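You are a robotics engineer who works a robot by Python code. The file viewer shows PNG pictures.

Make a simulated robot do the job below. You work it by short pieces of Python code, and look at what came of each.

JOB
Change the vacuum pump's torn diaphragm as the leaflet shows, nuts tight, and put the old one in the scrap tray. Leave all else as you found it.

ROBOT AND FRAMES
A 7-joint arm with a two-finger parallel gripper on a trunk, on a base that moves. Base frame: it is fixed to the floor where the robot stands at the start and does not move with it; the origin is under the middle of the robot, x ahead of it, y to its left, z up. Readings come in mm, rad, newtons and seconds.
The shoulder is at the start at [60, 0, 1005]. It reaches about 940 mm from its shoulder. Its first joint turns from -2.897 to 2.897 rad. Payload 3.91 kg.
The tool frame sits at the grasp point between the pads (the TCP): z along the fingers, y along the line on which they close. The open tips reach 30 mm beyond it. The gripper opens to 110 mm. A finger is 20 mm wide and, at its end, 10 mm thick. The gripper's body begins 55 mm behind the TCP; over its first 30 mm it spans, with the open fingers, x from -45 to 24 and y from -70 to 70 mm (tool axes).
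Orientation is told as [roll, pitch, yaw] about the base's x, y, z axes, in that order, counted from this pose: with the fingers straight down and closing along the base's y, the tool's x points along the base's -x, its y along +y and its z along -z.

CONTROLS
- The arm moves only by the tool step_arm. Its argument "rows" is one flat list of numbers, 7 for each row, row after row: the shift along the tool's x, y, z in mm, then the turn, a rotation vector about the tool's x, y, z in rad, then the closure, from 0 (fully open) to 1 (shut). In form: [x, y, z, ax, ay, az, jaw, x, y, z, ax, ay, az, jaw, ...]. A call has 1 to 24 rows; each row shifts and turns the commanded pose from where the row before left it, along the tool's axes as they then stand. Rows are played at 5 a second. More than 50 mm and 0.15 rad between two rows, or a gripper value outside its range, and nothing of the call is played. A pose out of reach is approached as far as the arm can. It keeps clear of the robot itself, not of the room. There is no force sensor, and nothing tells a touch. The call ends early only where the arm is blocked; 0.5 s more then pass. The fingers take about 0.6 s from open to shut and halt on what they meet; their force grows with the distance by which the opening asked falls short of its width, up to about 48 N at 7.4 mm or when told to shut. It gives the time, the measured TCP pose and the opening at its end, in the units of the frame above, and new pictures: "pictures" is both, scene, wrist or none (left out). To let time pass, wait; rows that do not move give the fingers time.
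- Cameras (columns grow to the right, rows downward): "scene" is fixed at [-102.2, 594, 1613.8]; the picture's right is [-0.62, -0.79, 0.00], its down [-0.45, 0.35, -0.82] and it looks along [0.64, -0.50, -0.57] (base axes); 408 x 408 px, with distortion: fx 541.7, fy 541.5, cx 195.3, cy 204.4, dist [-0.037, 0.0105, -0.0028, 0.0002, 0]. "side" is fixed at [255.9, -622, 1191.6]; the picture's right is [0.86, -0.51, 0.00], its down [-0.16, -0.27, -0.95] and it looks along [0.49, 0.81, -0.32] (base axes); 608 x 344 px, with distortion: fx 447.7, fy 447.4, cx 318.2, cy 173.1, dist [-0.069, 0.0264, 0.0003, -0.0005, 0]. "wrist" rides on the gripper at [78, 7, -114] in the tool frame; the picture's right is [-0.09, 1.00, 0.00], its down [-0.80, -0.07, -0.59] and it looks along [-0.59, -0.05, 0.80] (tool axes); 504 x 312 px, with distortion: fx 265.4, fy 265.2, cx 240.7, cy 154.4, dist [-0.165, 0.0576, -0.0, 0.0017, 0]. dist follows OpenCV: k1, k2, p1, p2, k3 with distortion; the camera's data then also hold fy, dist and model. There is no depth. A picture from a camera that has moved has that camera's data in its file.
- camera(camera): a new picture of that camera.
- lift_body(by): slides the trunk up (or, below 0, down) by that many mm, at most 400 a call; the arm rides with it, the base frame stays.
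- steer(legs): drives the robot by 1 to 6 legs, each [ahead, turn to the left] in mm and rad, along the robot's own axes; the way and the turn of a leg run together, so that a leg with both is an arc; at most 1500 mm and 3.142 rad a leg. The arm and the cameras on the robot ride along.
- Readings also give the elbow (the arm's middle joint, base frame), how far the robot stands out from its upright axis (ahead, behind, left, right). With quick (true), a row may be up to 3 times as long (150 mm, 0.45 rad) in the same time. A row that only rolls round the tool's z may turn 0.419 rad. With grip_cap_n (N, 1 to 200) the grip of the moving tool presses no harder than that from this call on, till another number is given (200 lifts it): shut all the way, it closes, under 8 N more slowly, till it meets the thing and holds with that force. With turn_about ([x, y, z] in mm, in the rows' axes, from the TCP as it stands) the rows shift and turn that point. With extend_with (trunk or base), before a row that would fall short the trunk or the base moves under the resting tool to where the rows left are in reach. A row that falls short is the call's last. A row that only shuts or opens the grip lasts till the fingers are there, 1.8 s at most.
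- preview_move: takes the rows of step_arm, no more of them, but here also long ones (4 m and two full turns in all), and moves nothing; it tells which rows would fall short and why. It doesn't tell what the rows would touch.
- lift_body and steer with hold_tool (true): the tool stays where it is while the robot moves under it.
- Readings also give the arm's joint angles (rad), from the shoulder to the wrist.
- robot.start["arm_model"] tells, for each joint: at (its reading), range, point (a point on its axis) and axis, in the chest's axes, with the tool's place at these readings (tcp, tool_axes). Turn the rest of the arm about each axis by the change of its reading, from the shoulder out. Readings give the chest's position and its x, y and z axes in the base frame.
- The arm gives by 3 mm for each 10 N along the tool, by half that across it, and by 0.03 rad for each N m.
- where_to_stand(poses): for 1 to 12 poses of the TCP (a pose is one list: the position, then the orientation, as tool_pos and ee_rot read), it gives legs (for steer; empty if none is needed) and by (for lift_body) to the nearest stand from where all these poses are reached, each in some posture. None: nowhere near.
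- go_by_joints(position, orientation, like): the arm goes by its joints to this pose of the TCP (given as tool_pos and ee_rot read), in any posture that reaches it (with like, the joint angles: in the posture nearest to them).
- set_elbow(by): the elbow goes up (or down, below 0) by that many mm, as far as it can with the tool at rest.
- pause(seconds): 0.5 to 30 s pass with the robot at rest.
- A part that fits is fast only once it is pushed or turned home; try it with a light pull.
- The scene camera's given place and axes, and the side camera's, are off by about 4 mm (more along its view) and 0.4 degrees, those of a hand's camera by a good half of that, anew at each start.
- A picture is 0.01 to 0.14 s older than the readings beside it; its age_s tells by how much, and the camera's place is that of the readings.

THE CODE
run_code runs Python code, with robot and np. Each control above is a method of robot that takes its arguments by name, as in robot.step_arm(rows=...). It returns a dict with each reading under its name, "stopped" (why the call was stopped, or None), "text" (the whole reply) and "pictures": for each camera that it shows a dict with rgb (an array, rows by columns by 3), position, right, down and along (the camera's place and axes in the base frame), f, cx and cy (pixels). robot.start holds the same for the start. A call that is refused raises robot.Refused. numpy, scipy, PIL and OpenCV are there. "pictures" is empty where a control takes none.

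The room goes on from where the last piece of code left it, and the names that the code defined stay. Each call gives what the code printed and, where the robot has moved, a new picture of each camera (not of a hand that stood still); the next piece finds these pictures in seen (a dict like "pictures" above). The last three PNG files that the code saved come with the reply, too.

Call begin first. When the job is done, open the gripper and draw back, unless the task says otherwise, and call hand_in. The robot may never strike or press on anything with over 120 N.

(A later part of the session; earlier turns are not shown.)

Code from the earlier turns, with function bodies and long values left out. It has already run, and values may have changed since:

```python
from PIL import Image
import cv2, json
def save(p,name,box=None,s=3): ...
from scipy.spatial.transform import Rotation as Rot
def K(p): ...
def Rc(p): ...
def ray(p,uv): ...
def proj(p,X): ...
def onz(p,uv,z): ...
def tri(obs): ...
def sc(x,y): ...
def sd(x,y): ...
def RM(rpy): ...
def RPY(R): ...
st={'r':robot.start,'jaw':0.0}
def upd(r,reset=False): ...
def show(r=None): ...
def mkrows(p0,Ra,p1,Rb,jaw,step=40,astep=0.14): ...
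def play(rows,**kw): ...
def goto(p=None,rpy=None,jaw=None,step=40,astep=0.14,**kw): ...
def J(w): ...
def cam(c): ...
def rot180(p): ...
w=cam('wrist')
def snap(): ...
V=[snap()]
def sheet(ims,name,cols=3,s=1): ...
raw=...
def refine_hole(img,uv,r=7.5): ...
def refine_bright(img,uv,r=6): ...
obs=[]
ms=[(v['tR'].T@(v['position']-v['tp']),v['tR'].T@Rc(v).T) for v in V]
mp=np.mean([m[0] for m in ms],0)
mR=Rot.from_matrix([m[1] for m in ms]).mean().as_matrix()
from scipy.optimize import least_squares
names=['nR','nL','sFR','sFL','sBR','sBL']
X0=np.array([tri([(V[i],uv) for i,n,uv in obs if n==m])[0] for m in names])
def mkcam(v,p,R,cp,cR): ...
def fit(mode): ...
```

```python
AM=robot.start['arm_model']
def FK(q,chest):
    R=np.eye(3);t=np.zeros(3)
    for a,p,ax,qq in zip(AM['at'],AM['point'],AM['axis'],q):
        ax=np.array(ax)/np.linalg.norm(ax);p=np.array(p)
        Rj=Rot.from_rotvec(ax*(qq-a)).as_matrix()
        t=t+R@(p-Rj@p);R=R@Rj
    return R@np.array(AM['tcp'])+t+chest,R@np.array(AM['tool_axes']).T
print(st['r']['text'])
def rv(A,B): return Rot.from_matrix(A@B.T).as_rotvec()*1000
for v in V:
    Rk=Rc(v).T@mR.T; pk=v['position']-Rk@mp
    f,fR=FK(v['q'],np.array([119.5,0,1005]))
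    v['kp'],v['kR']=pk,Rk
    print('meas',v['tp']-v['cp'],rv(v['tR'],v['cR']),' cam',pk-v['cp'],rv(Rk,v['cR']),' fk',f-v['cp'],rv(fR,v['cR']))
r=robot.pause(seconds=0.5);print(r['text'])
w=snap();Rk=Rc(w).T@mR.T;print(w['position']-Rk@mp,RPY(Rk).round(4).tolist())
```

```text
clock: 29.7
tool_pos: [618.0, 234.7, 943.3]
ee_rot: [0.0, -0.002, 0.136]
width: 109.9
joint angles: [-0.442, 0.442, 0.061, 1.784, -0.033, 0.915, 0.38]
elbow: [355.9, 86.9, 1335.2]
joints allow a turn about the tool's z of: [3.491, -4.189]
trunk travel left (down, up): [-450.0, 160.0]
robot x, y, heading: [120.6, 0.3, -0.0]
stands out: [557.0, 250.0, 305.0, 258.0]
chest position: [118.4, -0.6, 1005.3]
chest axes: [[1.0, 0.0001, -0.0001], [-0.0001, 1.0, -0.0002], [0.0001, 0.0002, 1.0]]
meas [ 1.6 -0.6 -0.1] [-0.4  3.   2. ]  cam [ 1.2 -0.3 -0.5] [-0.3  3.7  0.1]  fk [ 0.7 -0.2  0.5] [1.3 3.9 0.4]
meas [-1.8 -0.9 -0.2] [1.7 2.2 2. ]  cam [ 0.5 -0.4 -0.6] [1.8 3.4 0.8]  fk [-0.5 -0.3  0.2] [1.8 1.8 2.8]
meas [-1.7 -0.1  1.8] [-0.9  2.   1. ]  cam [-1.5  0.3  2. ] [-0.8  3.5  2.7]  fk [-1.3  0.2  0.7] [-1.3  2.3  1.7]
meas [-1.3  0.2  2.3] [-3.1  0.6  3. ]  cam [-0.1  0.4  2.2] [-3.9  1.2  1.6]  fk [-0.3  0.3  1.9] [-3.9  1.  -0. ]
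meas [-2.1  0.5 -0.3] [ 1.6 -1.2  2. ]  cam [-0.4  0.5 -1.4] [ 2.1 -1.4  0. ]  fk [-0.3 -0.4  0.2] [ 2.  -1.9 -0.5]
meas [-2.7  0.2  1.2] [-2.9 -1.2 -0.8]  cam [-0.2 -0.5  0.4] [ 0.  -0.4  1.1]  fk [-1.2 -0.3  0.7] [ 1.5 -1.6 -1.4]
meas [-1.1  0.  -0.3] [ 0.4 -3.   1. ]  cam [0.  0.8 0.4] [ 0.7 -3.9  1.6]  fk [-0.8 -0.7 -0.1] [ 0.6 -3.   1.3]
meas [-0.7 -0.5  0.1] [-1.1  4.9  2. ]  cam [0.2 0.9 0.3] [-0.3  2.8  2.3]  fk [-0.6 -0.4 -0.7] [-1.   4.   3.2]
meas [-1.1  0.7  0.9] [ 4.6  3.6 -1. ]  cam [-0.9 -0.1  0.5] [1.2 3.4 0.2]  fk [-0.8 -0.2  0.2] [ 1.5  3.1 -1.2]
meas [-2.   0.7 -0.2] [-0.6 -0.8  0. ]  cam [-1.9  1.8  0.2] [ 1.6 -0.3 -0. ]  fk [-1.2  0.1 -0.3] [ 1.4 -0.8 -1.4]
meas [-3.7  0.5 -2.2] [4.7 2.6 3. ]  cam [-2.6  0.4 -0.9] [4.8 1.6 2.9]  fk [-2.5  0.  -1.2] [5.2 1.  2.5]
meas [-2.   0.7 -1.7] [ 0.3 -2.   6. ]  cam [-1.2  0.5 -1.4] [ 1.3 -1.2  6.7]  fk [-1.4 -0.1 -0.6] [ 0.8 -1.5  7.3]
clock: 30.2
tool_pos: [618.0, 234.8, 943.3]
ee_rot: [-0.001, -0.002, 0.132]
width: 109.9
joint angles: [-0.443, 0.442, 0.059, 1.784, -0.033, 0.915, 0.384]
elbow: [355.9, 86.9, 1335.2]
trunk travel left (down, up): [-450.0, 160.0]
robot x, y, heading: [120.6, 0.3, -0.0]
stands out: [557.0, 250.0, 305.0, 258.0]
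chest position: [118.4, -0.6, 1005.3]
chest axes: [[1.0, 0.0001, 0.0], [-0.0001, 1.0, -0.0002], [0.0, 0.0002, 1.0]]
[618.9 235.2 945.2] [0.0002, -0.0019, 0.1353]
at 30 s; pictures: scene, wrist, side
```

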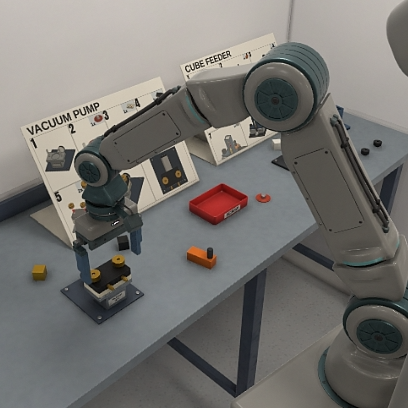

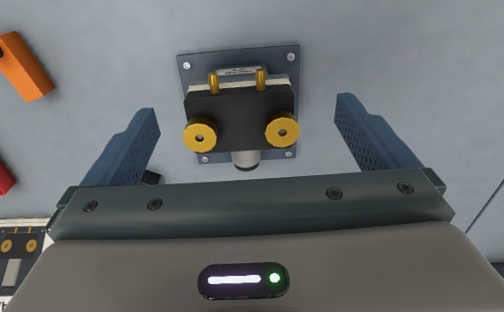

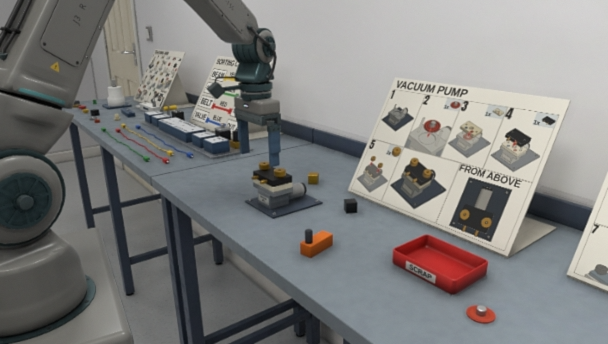

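```python
CH=np.array([119.2,0.2,1005.0])
def fuse(v):
    Rk=Rc(v).T@mR.T; pk=v['position']-Rk@mp
    f,fR=FK(v['q'],CH+np.array([0,0,v.get('dz',0)]))
    v['fp']=0.3*v['tp']+0.3*pk+0.4*f
    v['fR']=Rot.from_matrix([v['tR'],Rk,fR]).mean([.3,.3,.4]).as_matrix()
def snap(wait=True):
    if wait: st['r']=robot.pause(seconds=0.5)
    rr=st['r']
    w=robot.camera(camera='wrist')['pictures']['wrist']
    w['tp']=np.array(rr['tool_pos'],float); w['tR']=RM(rr['ee_rot']); w['cp']=st['p'].copy(); w['cR']=st['R'].copy(); w['q']=rr['joint angles']; w['w']=rr['width']
    dz=rr['chest position'][2]-1005
    w['dz']=dz if abs(dz)>1.5 else 0
    fuse(w);return w
for v in V: fuse(v)
for p,o in [([600,234,1000],[0,-0.3,0.13]),([640,300,960],[0,0,0.13]),([650,170,960],[0,0,0.13]),([615,232,925],[0,-0.55,0.13]),([680,236,935],[0,0,0.13])]:
    goto(p,o);show();V.append(snap())
sheet([v['rgb'][:200,60:440] for v in V[12:]],'a.png',2,2)
```

```text
t 31.3 pos [598.6, 234.6, 998.5] rot [0.006, -0.301, 0.132] w 109.9 stop None q [-0.546, 0.213, 0.012, 1.981, -0.192, 0.679, 0.559] | cmd [ 600.  234. 1000.] [-0.0, -0.3, 0.13]
t 32.9 pos [639.2, 302.9, 959.8] rot [-0.001, 0.002, 0.13] w 109.9 stop None q [-0.525, 0.548, 0.079, 1.555, -0.045, 1.042, 0.483] | cmd [640. 300. 960.] [0.0, 0.0, 0.13]
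t 34.5 pos [646.3, 168.3, 958.5] rot [0.004, -0.001, 0.131] w 109.9 stop None q [-0.307, 0.422, 0.049, 1.766, -0.021, 0.951, 0.23] | cmd [650. 170. 960.] [0.0, 0.0, 0.13]
t 36.4 pos [613.1, 231.5, 923.9] rot [-0.001, -0.552, 0.133] w 109.9 stop None q [-0.946, 0.337, -0.414, 2.182, -0.593, 0.178, 1.014] | cmd [615. 232. 925.] [-0.0, -0.55, 0.13]
t 38.2 pos [677.3, 235.7, 934.4] rot [0.001, 0.0, 0.133] w 109.9 stop None q [-0.351, 0.581, 0.126, 1.58, -0.082, 0.984, 0.372] | cmd [680. 236. 935.] [0.0, 0.0, 0.13]
at 39 s; pictures: scene, wrist, side, a.png
```

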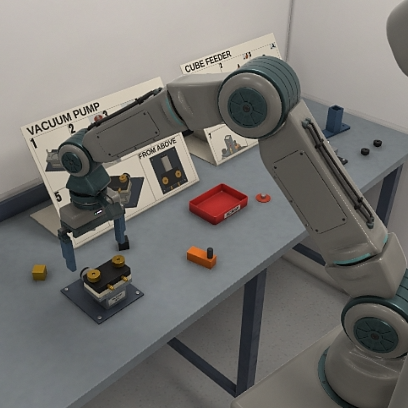

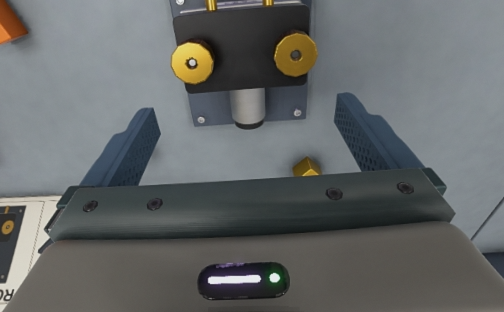

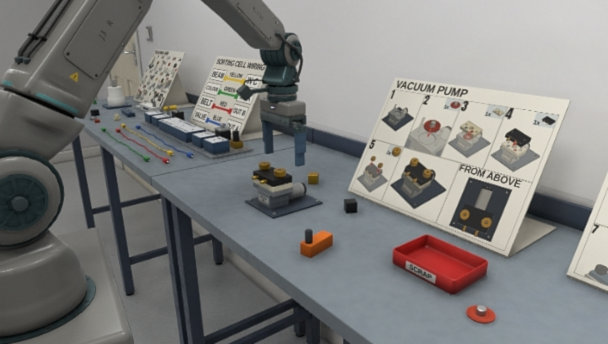

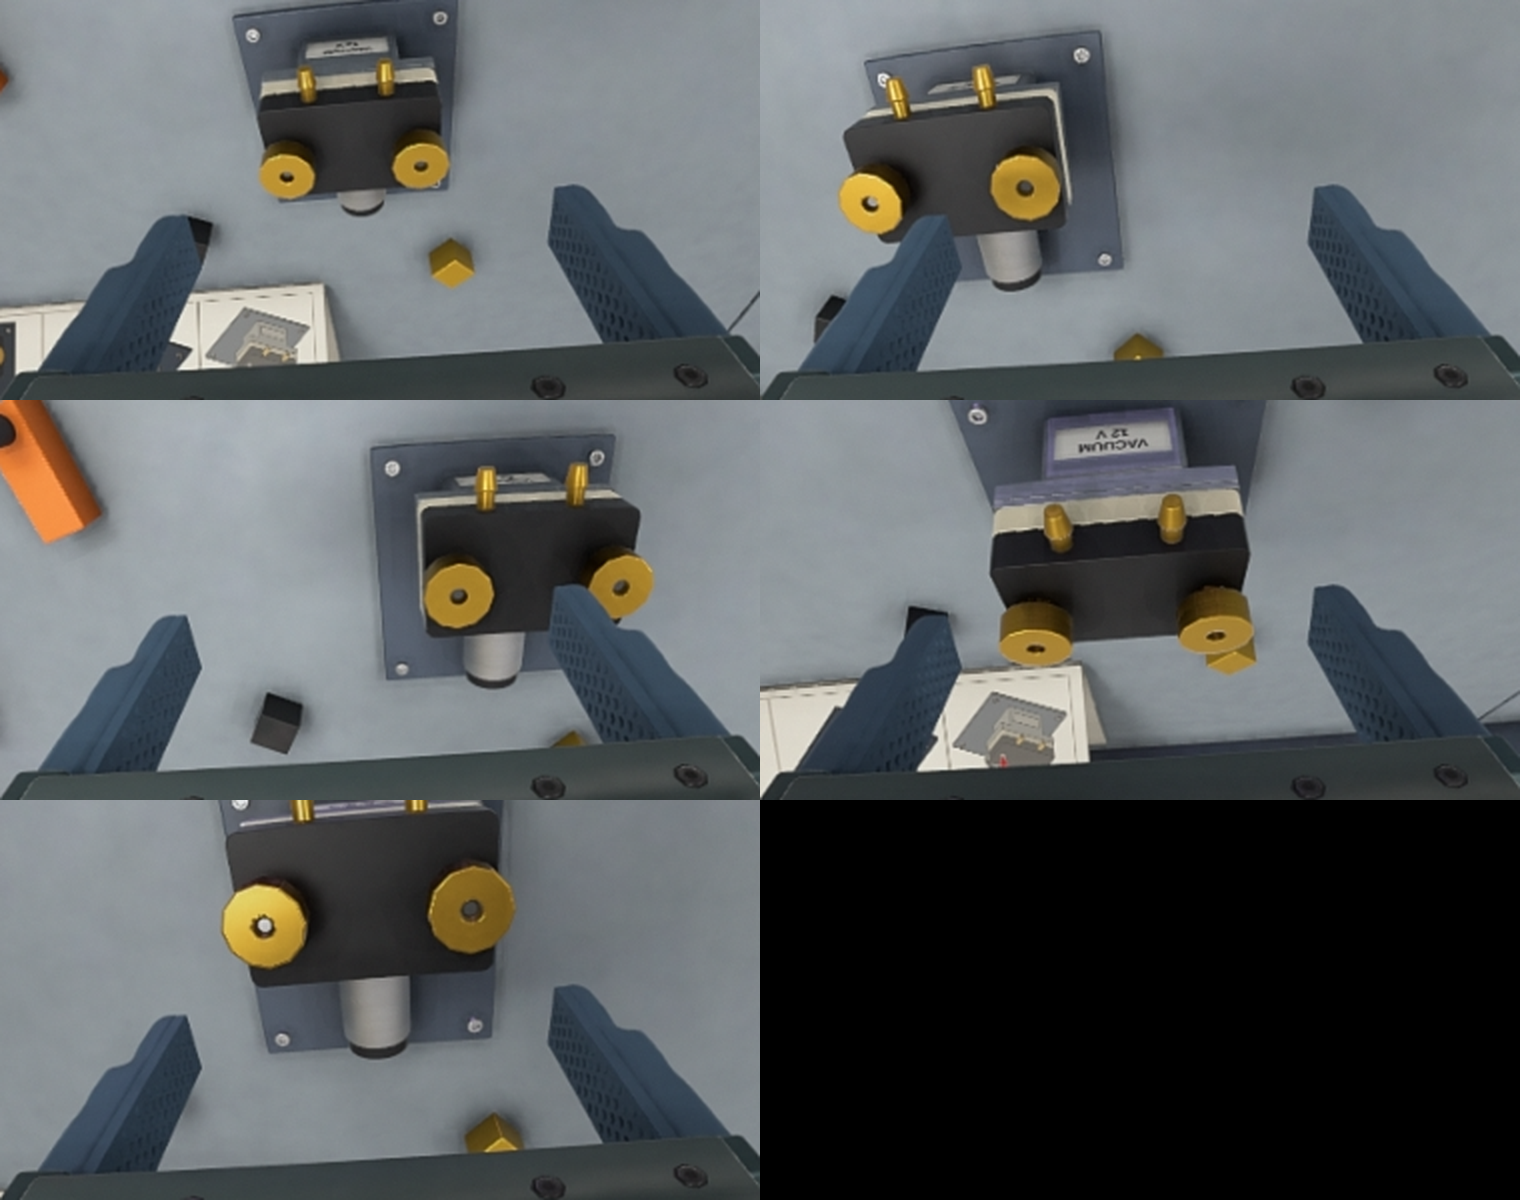

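```python
raw2={12:dict(nR=(287,177),nL=(421,166),sFR=(252,36),sFL=(440,18)),
13:dict(nR=(871,203),nL=(1025,187),sFL=(1081,55),sBL=(1105,259)),
14:dict(nR=(458,596),nL=(621,587),sFR=(392,468),sFL=(597,457),sBR=(402,668)),
15:dict(nR=(1036,649),nL=(1216,635),sFR=(978,415)),
16:dict(nR=(264,926),nL=(471,909),sBR=(282,1040),sBL=(475,1025))}
def s2uv(i,x,y): k=i-12; return np.array([(x-k%2*760+.5)/2-.5+60,(y-k//2*400+.5)/2-.5])
for i,d in raw2.items():
    for n,(x,y) in d.items():
        uv=s2uv(i,x,y)
        u2=refine_hole(V[i]['rgb'],uv,6) if n[0]=='n' else refine_bright(V[i]['rgb'],uv)
        if np.linalg.norm(u2-uv)>1.0: print(i,n,u2-uv); u2=uv
        obs.append((i,n,u2))
nv=len(V)
def res(x):
    cp=mp+x[:3];cR=mR@Rot.from_rotvec(x[3:6]).as_matrix();X=x[6:24].reshape(-1,3);e=x[24:].reshape(-1,6)
    cs=[mkcam(v,v['fp']+ee[:3],Rot.from_rotvec(ee[3:]).as_matrix()@v['fR'],cp,cR) for v,ee in zip(V,e)]
    return np.concatenate([(proj(cs[i],X[names.index(n)])[0]-uv)/0.3 for i,n,uv in obs]+[x[:3]/2.5,x[3:6]/.004,(e[:,:3]/0.4).ravel(),(e[:,3:]/0.0008).ravel()])
s=least_squares(res,np.r_[np.zeros(6),X0.ravel(),np.zeros(nv*6)],x_scale='jac')
print('rms',np.sqrt(np.mean(s.fun[:2*len(obs)]**2))*.3,s.x[:3].round(2).tolist(),s.x[3:6].round(4).tolist());XP=s.x[6:24].reshape(-1,3);print(XP)
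print(s.x[24:].reshape(-1,6).std(0)*[1,1,1,1e3,1e3,1e3])
cov=np.linalg.inv(s.jac.T@s.jac);print(np.sqrt(np.diag(cov))[:12].round(4).tolist())
CP=mp+s.x[:3];CR=mR@Rot.from_rotvec(s.x[3:6]).as_matrix()
def C(v): return mkcam(v,v['fp'],v['fR'],CP,CR)
nR,nL=XP[0],XP[1];print(np.linalg.norm(nR-nL),np.arctan2(-(nL-nR)[0],(nL-nR)[1]),np.arctan2(-(XP[3]-XP[2])[0],(XP[3]-XP[2])[1]),np.arctan2((XP[4]-XP[2])[1],(XP[4]-XP[2])[0]),np.arctan2((XP[5]-XP[3])[1],(XP[5]-XP[3])[0]))
save(V[15],'a.png',(150,0,330,150),8)
```

```text
rms 0.13207107331366746 [-1.47, -2.64, -0.82] [-0.0018, 0.0008, -0.0017]
[[651.8 202.6 892.8]
 [643.9 263.9 892.9]
 [624.4 179.9 807.2]
 [611.6 278.9 807.8]
 [738.4 194.4 807.9]
 [725.7 293.4 807.8]]
[0.2 0.3 0.2 0.1 0.2 0.1]
[0.4436, 0.2805, 1.0536, 0.0016, 0.0017, 0.0021, 0.1529, 0.1737, 0.8141, 0.1512, 0.1654, 0.8144]
61.85264635617741 0.1285332755067105 0.1288577993546663 0.12636788901370974 0.12647924033211733
at 39 s; pictures: a.png
```

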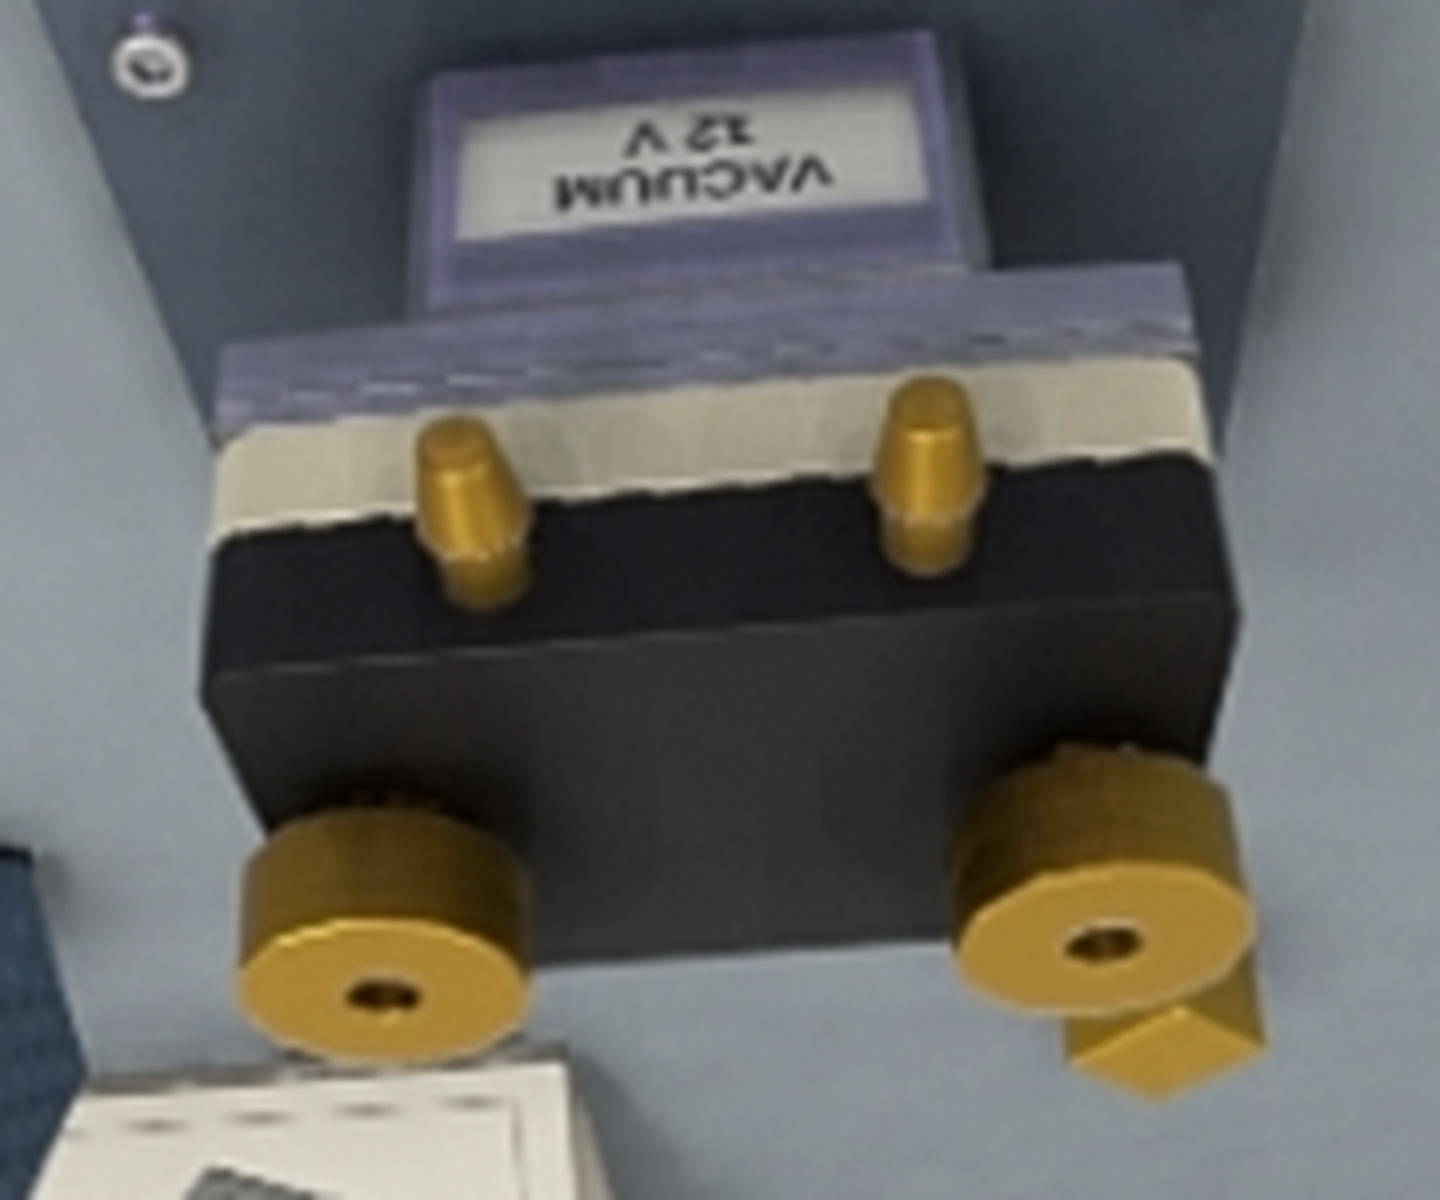

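```python
YAW=0.128;PC=(nR+nL)/2;PC[2]=0
U=np.array([np.cos(YAW),np.sin(YAW),0]);Vv=np.array([-np.sin(YAW),np.cos(YAW),0]);Z=np.array([0,0,1.])
def W(u,v,z): return PC+u*U+v*Vv+z*Z
def L(X): d=np.array(X)-PC; return np.array([d@U,d@Vv,d[2]])
from PIL import ImageDraw
def rect(c,o,a,b,ra,rb,s=8,grid=10):
    # picture of plane o+i*a+j*b ; columns along a (ra), rows along b (rb)
    ii=np.arange(ra[0],ra[1],np.sign(ra[1]-ra[0])/s);jj=np.arange(rb[0],rb[1],np.sign(rb[1]-rb[0])/s)
    I,Jj=np.meshgrid(ii,jj);X=o+I[...,None]*a+Jj[...,None]*b
    cc=(X-c['position'])@Rc(c).T;x=cc[...,0]/cc[...,2];y=cc[...,1]/cc[...,2];k=c['dist'];r2=x*x+y*y
    f=1+k[0]*r2+k[1]*r2*r2;xd=x*f+2*k[2]*x*y+k[3]*(r2+2*x*x);yd=y*f+k[2]*(r2+2*y*y)+2*k[3]*x*y
    im=Image.fromarray(cv2.remap(c['rgb'],(xd*c['f']+c['cx']).astype('f'),(yd*c['fy']+c['cy']).astype('f'),cv2.INTER_CUBIC))
    d=ImageDraw.Draw(im,'RGBA')
    if grid:
        for g in np.arange(np.ceil(min(ra)/grid)*grid,max(ra),grid):
            x=abs(g-ra[0])*s;d.line([x,0,x,im.height],fill=(0,255,255,70));d.text((x+2,2),'%g'%g,fill=(255,0,255,255))
        for g in np.arange(np.ceil(min(rb)/grid)*grid,max(rb),grid):
            y=abs(g-rb[0])*s;d.line([0,y,im.width,y],fill=(0,255,255,70));d.text((2,y+2),'%g'%g,fill=(255,0,255,255))
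    return im
def top(c,z,u=0,v=0,hu=45,hv=55,s=7,grid=10): return rect(c,W(0,0,z),Vv,U,(v+hv,v-hv),(u+hu,u-hu),s,grid)
def a2(x,y): return np.array([150+(x+.5)/8-.5,(y+.5)/8-.5])
sheet([top(C(V[i]),877) for i in (1,3,5,8)],'a.png',2)
sheet([rect(C(V[15]),W(-26,0,0),Vv,Z,(55,-55),(905,830),10,5)],'b.png',1)
```

```text
at 39 s; pictures: a.png, b.png
```

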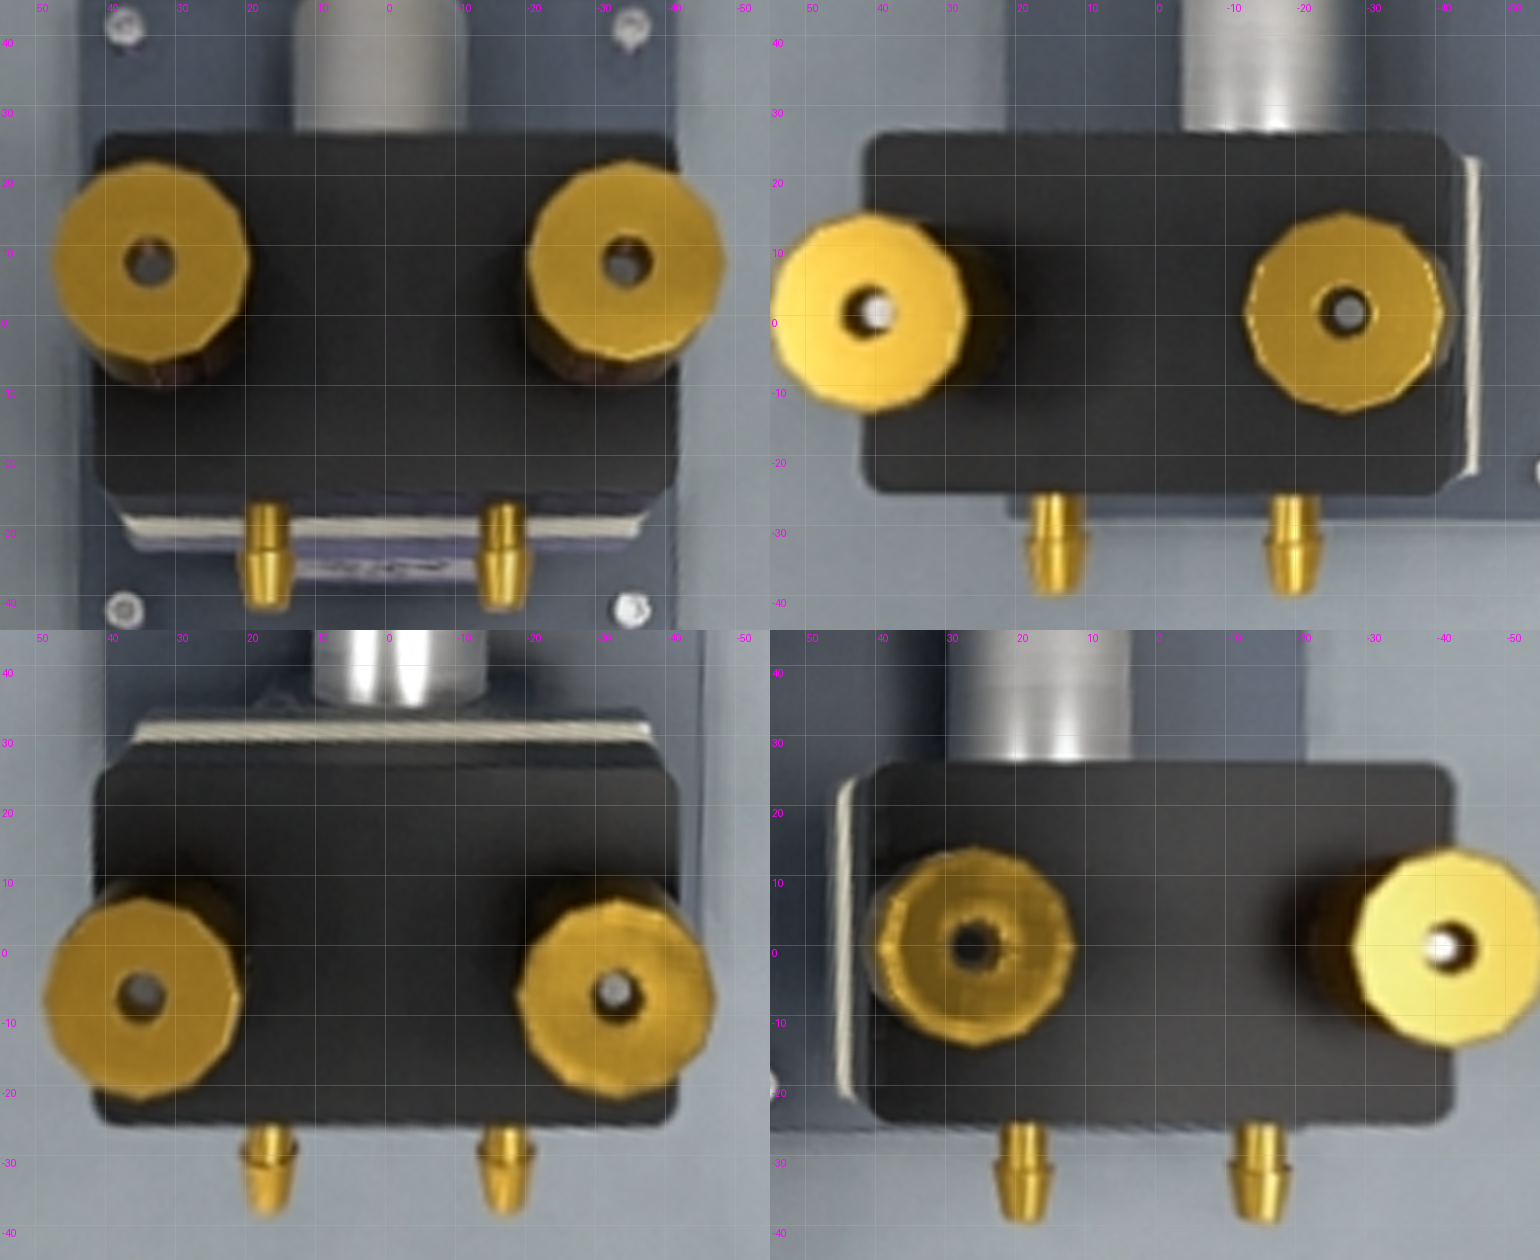

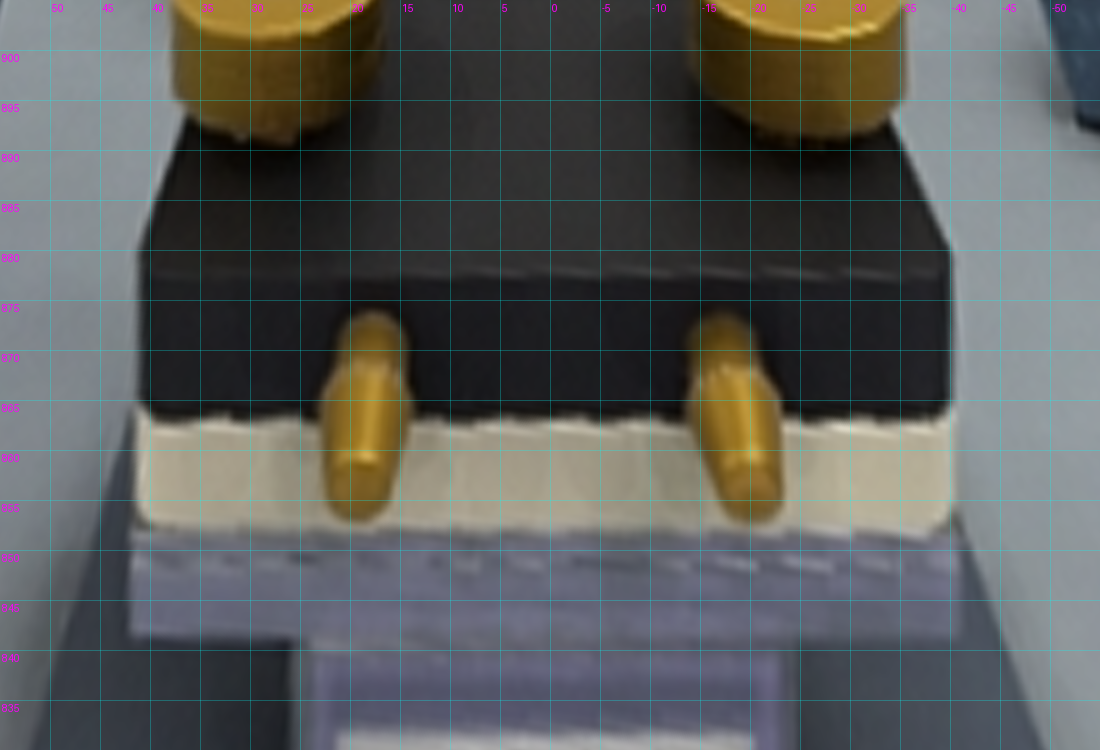

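```python
def now(v): print('fused',v['fp'].round(2).tolist(),'pump',L(v['fp']).round(2).tolist(),'rpy',RPY(v['fR']).round(4).tolist(),'w',v['w'],'q',v['q'])
def settle(p,rpy,n=4,tol=0.45,atol=0.003,verbose=False,**kw):
    p=np.array(p,float);R=RM(rpy) if np.size(rpy)==3 else rpy
    goto(p,R,**kw)
    for i in range(n):
        v=snap()
        e=p-v['fp'];ea=Rot.from_matrix(R@v['fR'].T).as_rotvec()
        if verbose: print(' err',e.round(2).tolist(),(ea*1000).round(1).tolist())
        if (np.linalg.norm(e[:2])<tol and abs(e[2])<tol*1.5 and np.linalg.norm(ea)<atol) or i==n-1: break
        st['p']=p-0.8*e;st['R']=Rot.from_rotvec(-0.8*ea).as_matrix()@R
        goto(p,R)
    now(v);return v
y0=YAW-np.radians(135)
goto([nR[0],nR[1],945],[0,0,y0],jaw=J(44))
v=settle([nR[0],nR[1],926],[0,0,y0],verbose=True)
save(v,'a.png',(140,40,350,200),5)
```

```text
err [0.86, -1.2, 1.34] [-3.5, 0.8, -4.2]
 err [0.38, -0.3, -1.08] [2.5, -3.2, 1.9]
 err [-0.38, 0.68, 0.02] [1.5, -4.0, 2.8]
 err [-0.45, 0.77, -0.41] [-5.4, 3.3, 1.9]
fused [652.25, 201.83, 926.41] pump [0.37, -31.75, 926.41] rpy [-0.0007, 0.0062, -2.2301] w 43.5 q [-0.71, 0.534, -0.412, 1.742, 0.265, 0.915, 2.417]
at 47 s; pictures: scene, wrist, side, a.png
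```

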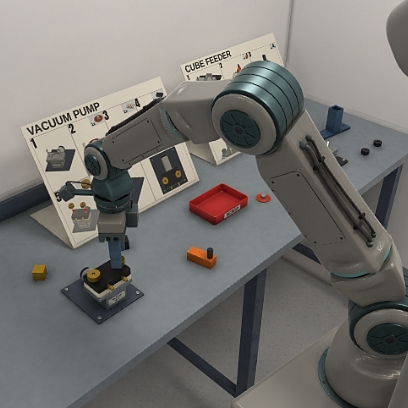

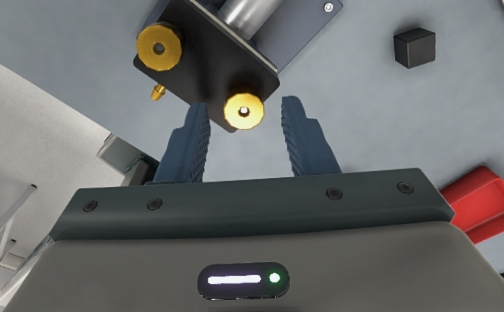

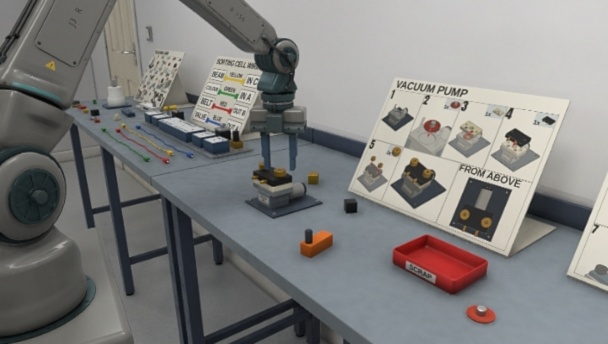

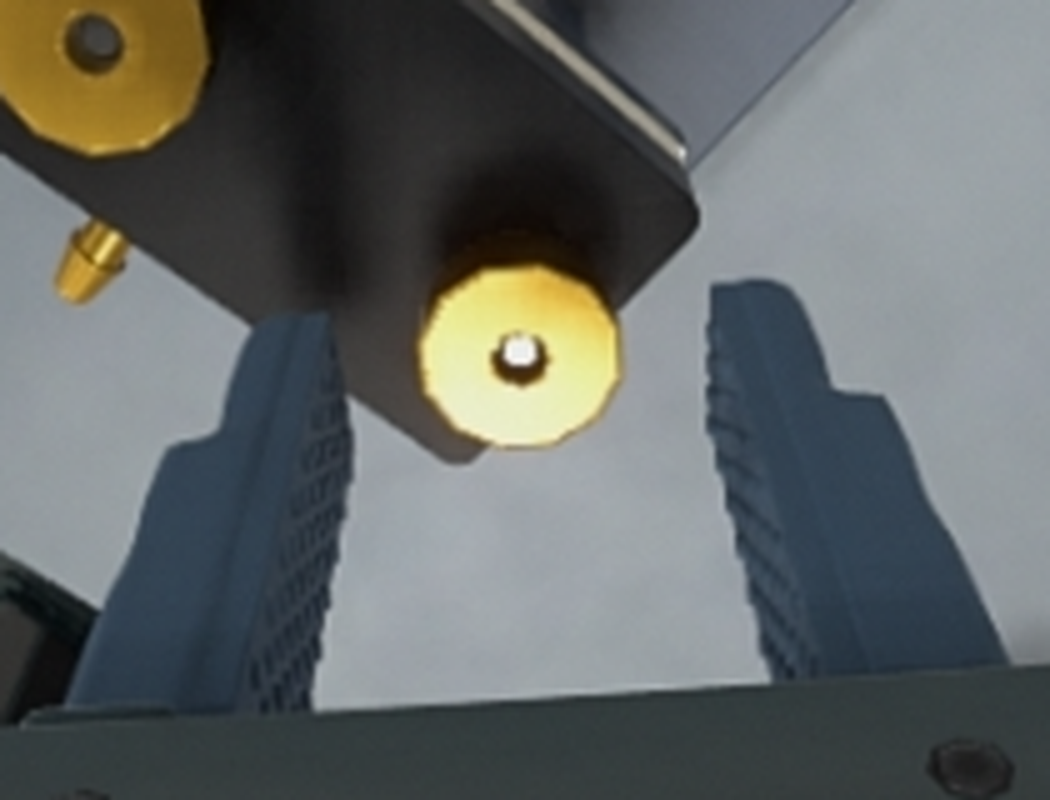

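```python
def toolcam(v): return mkcam(v,np.zeros(3),np.eye(3),CP,CR)
def over(c,pts,box,s,name=None,col=(255,0,255)):
    im=Image.fromarray(c['rgb']).crop(box);im=im.resize((im.width*s,im.height*s),Image.LANCZOS);d=ImageDraw.Draw(im)
    for u in proj(c,pts):
        x,y=(u-np.array(box[:2])+.5)*s-.5;d.ellipse([x-2,y-2,x+2,y+2],fill=col)
    if name: im.save(name)
    return im
h=v['w']/2
over(toolcam(v),[[x,y,z] for x in(10,-10) for y in (h,-h) for z in (30,20,10,0)],(170,80,330,190),7,'a.png')
print(onz(C(v),refine_hole(v['rgb'],(243.5,111)),892.8),nR)
v=settle([nR[0],nR[1],911.5],[0,0,y0],n=1,step=10)
r=goto(jaw=1.0);v=snap();now(v)
save(v,'b.png',(170,80,330,190),7)
```

```text
[651.9 202.4 892.8] [651.8 202.6 892.8]
fused [652.16, 201.26, 911.19] pump [0.21, -32.3, 911.19] rpy [-0.0006, 0.0068, -2.2309] w 43.5 q [-0.705, 0.555, -0.405, 1.756, 0.278, 0.881, 2.409]
fused [651.88, 201.31, 911.2] pump [-0.06, -32.22, 911.2] rpy [-0.0016, 0.0062, -2.2309] w 24.2 q [-0.705, 0.555, -0.405, 1.756, 0.278, 0.883, 2.409]
at 49 s; pictures: scene, wrist, side, a.png, b.png
```

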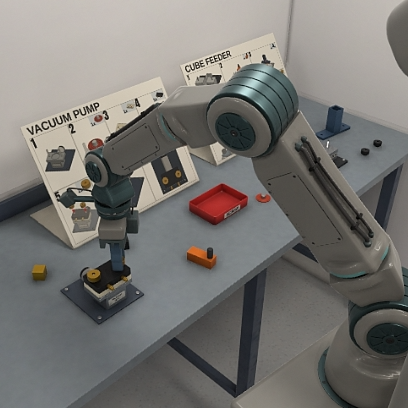

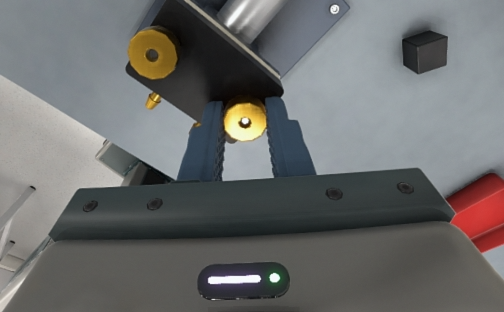

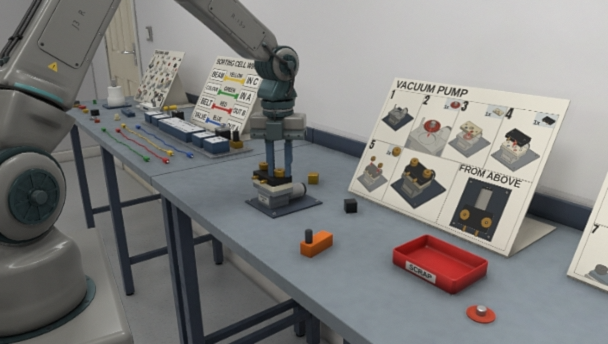

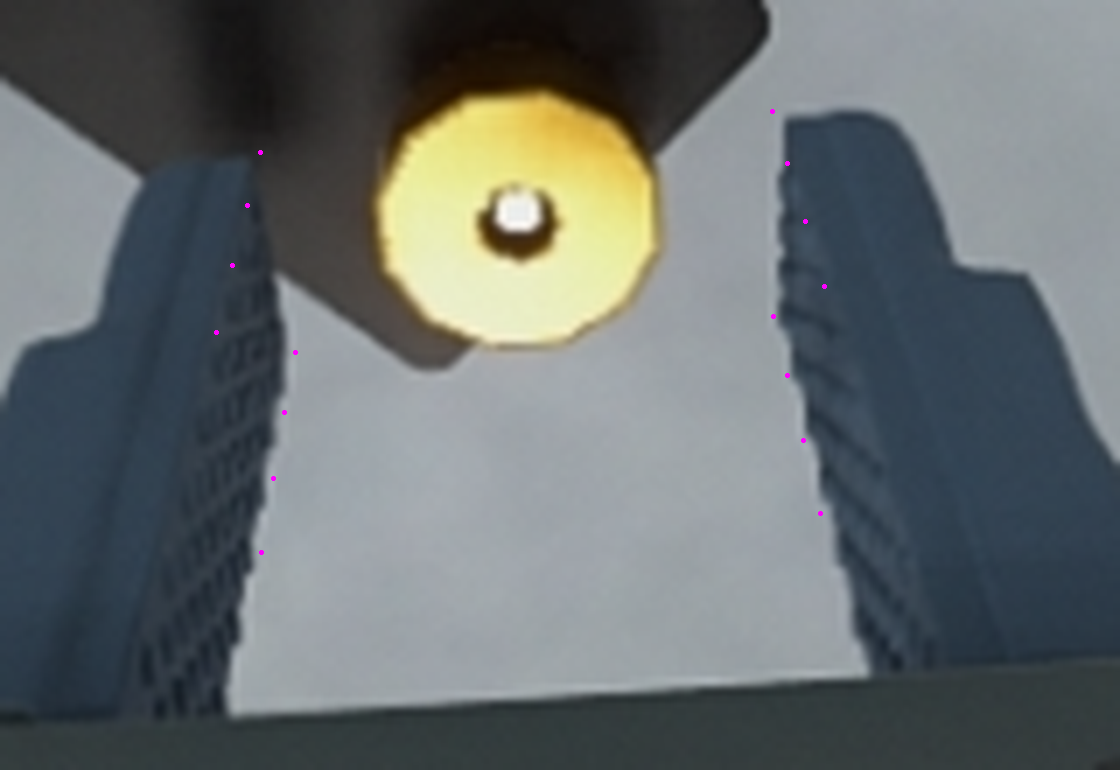

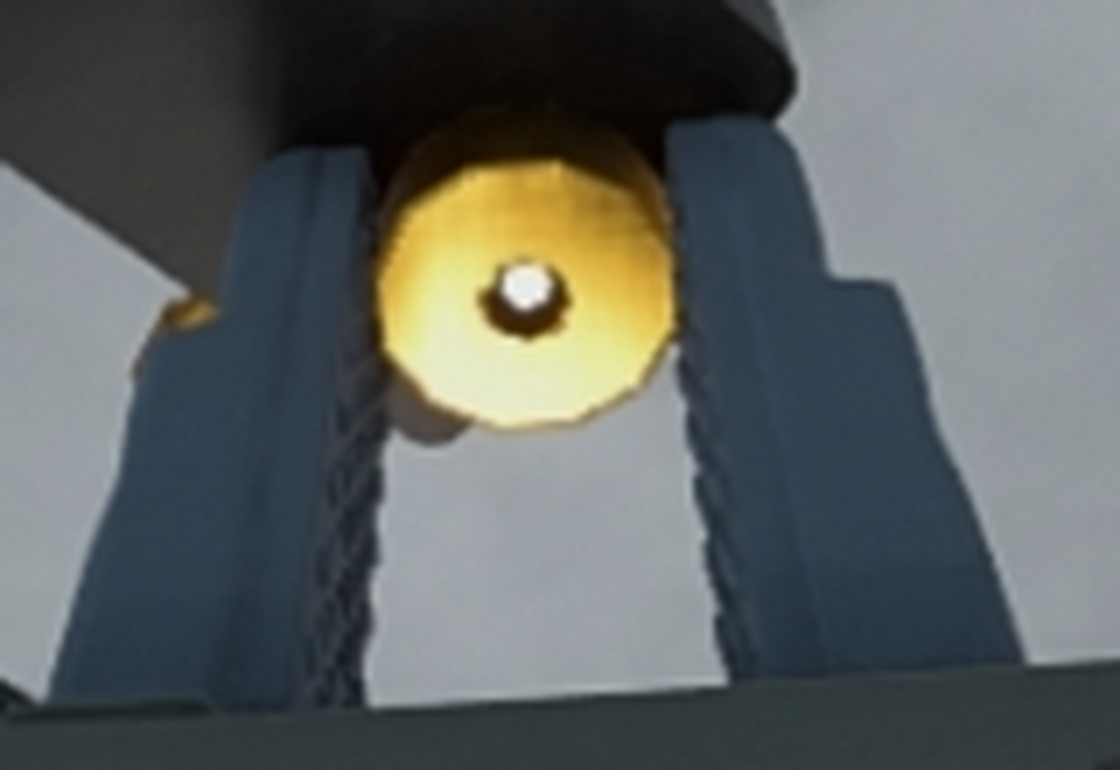

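```python
def turn(a,dz=0,step=0.2,**kw):
    n=int(np.ceil(abs(a)/step))
    d=st['R'].T@np.array([0,0,dz/n])
    rows=[];R=st['R'].copy()
    for i in range(n):
        rows.append(list(R.T@np.array([0,0,dz/n]))+[0,0,-a/n,st['jaw']]);R=R@Rot.from_rotvec([0,0,-a/n]).as_matrix()
    return play(rows,**kw)
def crop(v,box=(190,80,300,160)): return Image.fromarray(v['rgb']).crop(box)
ims=[crop(v)]
for a in (15,30,90):
    turn(np.radians(a),0,0.13);v=snap();now(v);ims.append(crop(v));print(RPY(st['R'])[2].round(3))
sheet(ims,'a.png',2,6)
```

```text
fused [652.18, 201.89, 911.72] pump [0.31, -31.68, 911.72] rpy [0.0028, 0.0046, -1.9665] w 24.2 q [-0.661, 0.545, -0.344, 1.756, 0.232, 0.874, 2.182]
-1.966
fused [651.86, 202.36, 911.79] pump [0.05, -31.17, 911.79] rpy [0.0039, 0.0013, -1.4429] w 24.2 q [-0.572, 0.532, -0.223, 1.754, 0.148, 0.867, 1.726]
-1.443
fused [652.06, 202.44, 912.13] pump [0.26, -31.12, 912.13] rpy [0.0008, -0.0071, 0.1334] w 24.1 q [-0.3, 0.524, 0.138, 1.758, -0.093, 0.859, 0.347]
0.128
at 56 s; pictures: scene, wrist, side, a.png
```

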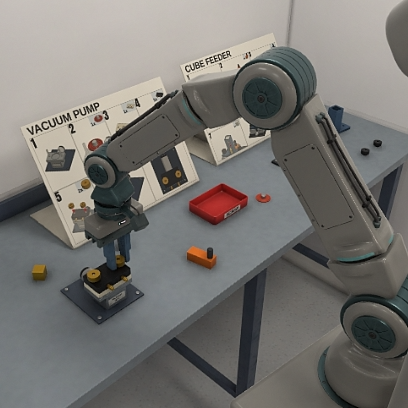

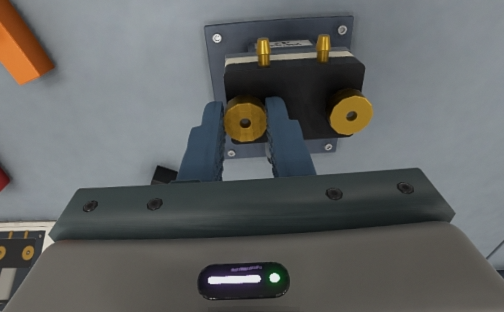

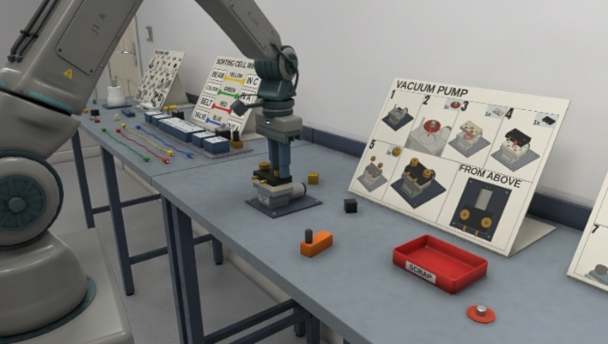

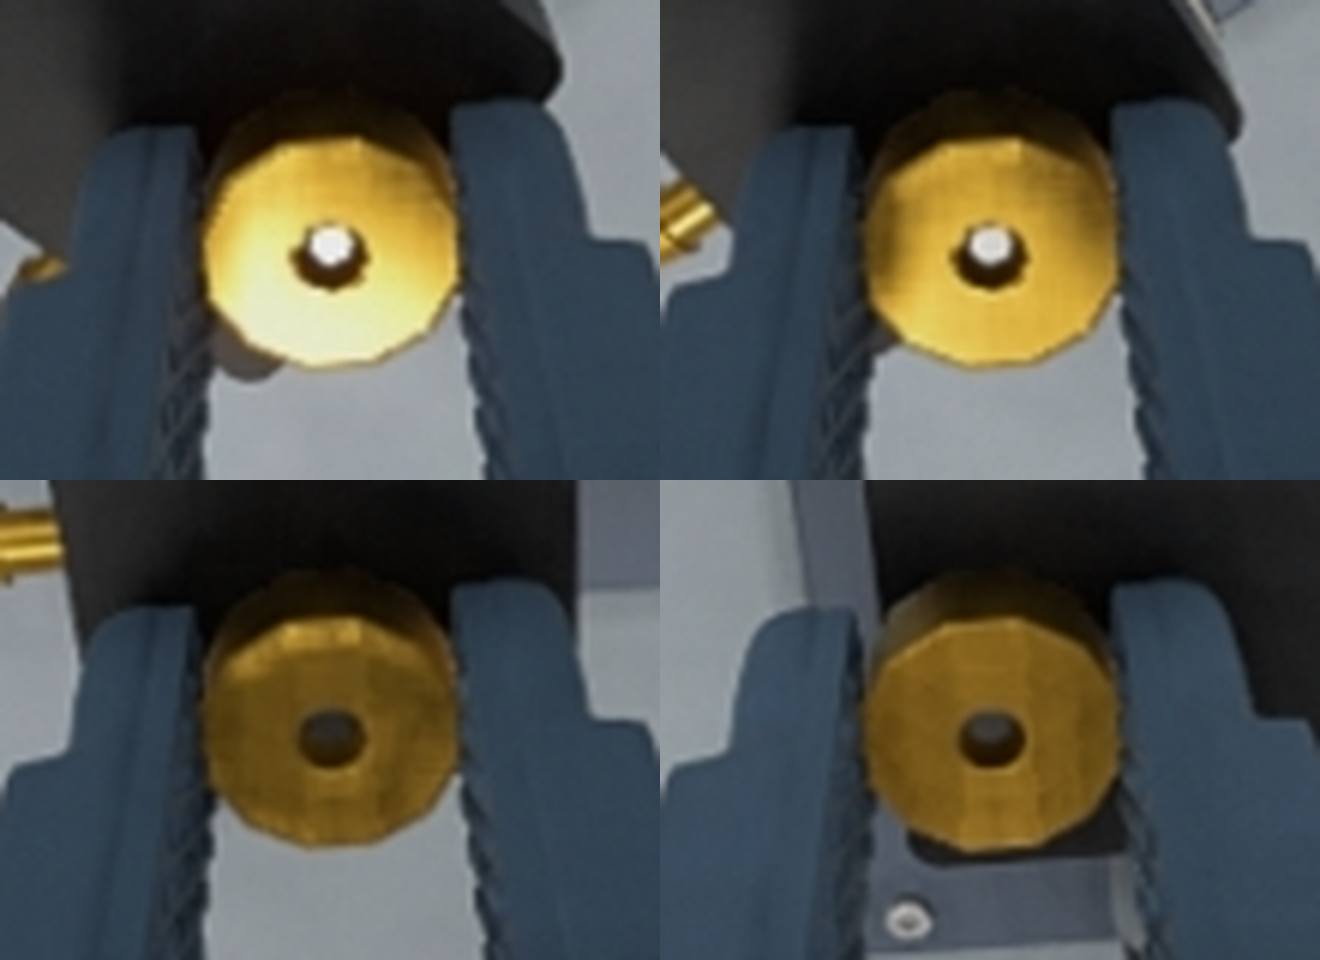

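```python
turn(np.radians(165),1.5,0.2);v=snap();now(v);ims=[crop(v)];print(st['p'])
goto(st['p']+[0,0,3]);v=snap();now(v);ims.append(crop(v))
goto(st['p']-[0,0,3]);v=snap();now(v);ims.append(crop(v))
sheet(ims,'a.png',2,6)
```

```text
fused [651.46, 202.68, 912.51] pump [-0.31, -30.81, 912.51] rpy [-0.0054, 0.0052, 3.0054] w 24.2 q [0.188, 0.67, 0.826, 1.759, -0.586, 0.969, -2.133]
[651.8 202.6 913. ]
fused [651.22, 202.65, 912.64] pump [-0.55, -30.8, 912.64] rpy [-0.004, 0.0055, 3.0055] w 24.2 q [0.188, 0.668, 0.826, 1.761, -0.586, 0.969, -2.133]
fused [651.51, 202.7, 912.85] pump [-0.25, -30.79, 912.85] rpy [-0.0045, 0.0061, 3.0052] w 24.2 q [0.188, 0.668, 0.826, 1.759, -0.586, 0.969, -2.133]
at 62 s; pictures: scene, wrist, side, a.png
```

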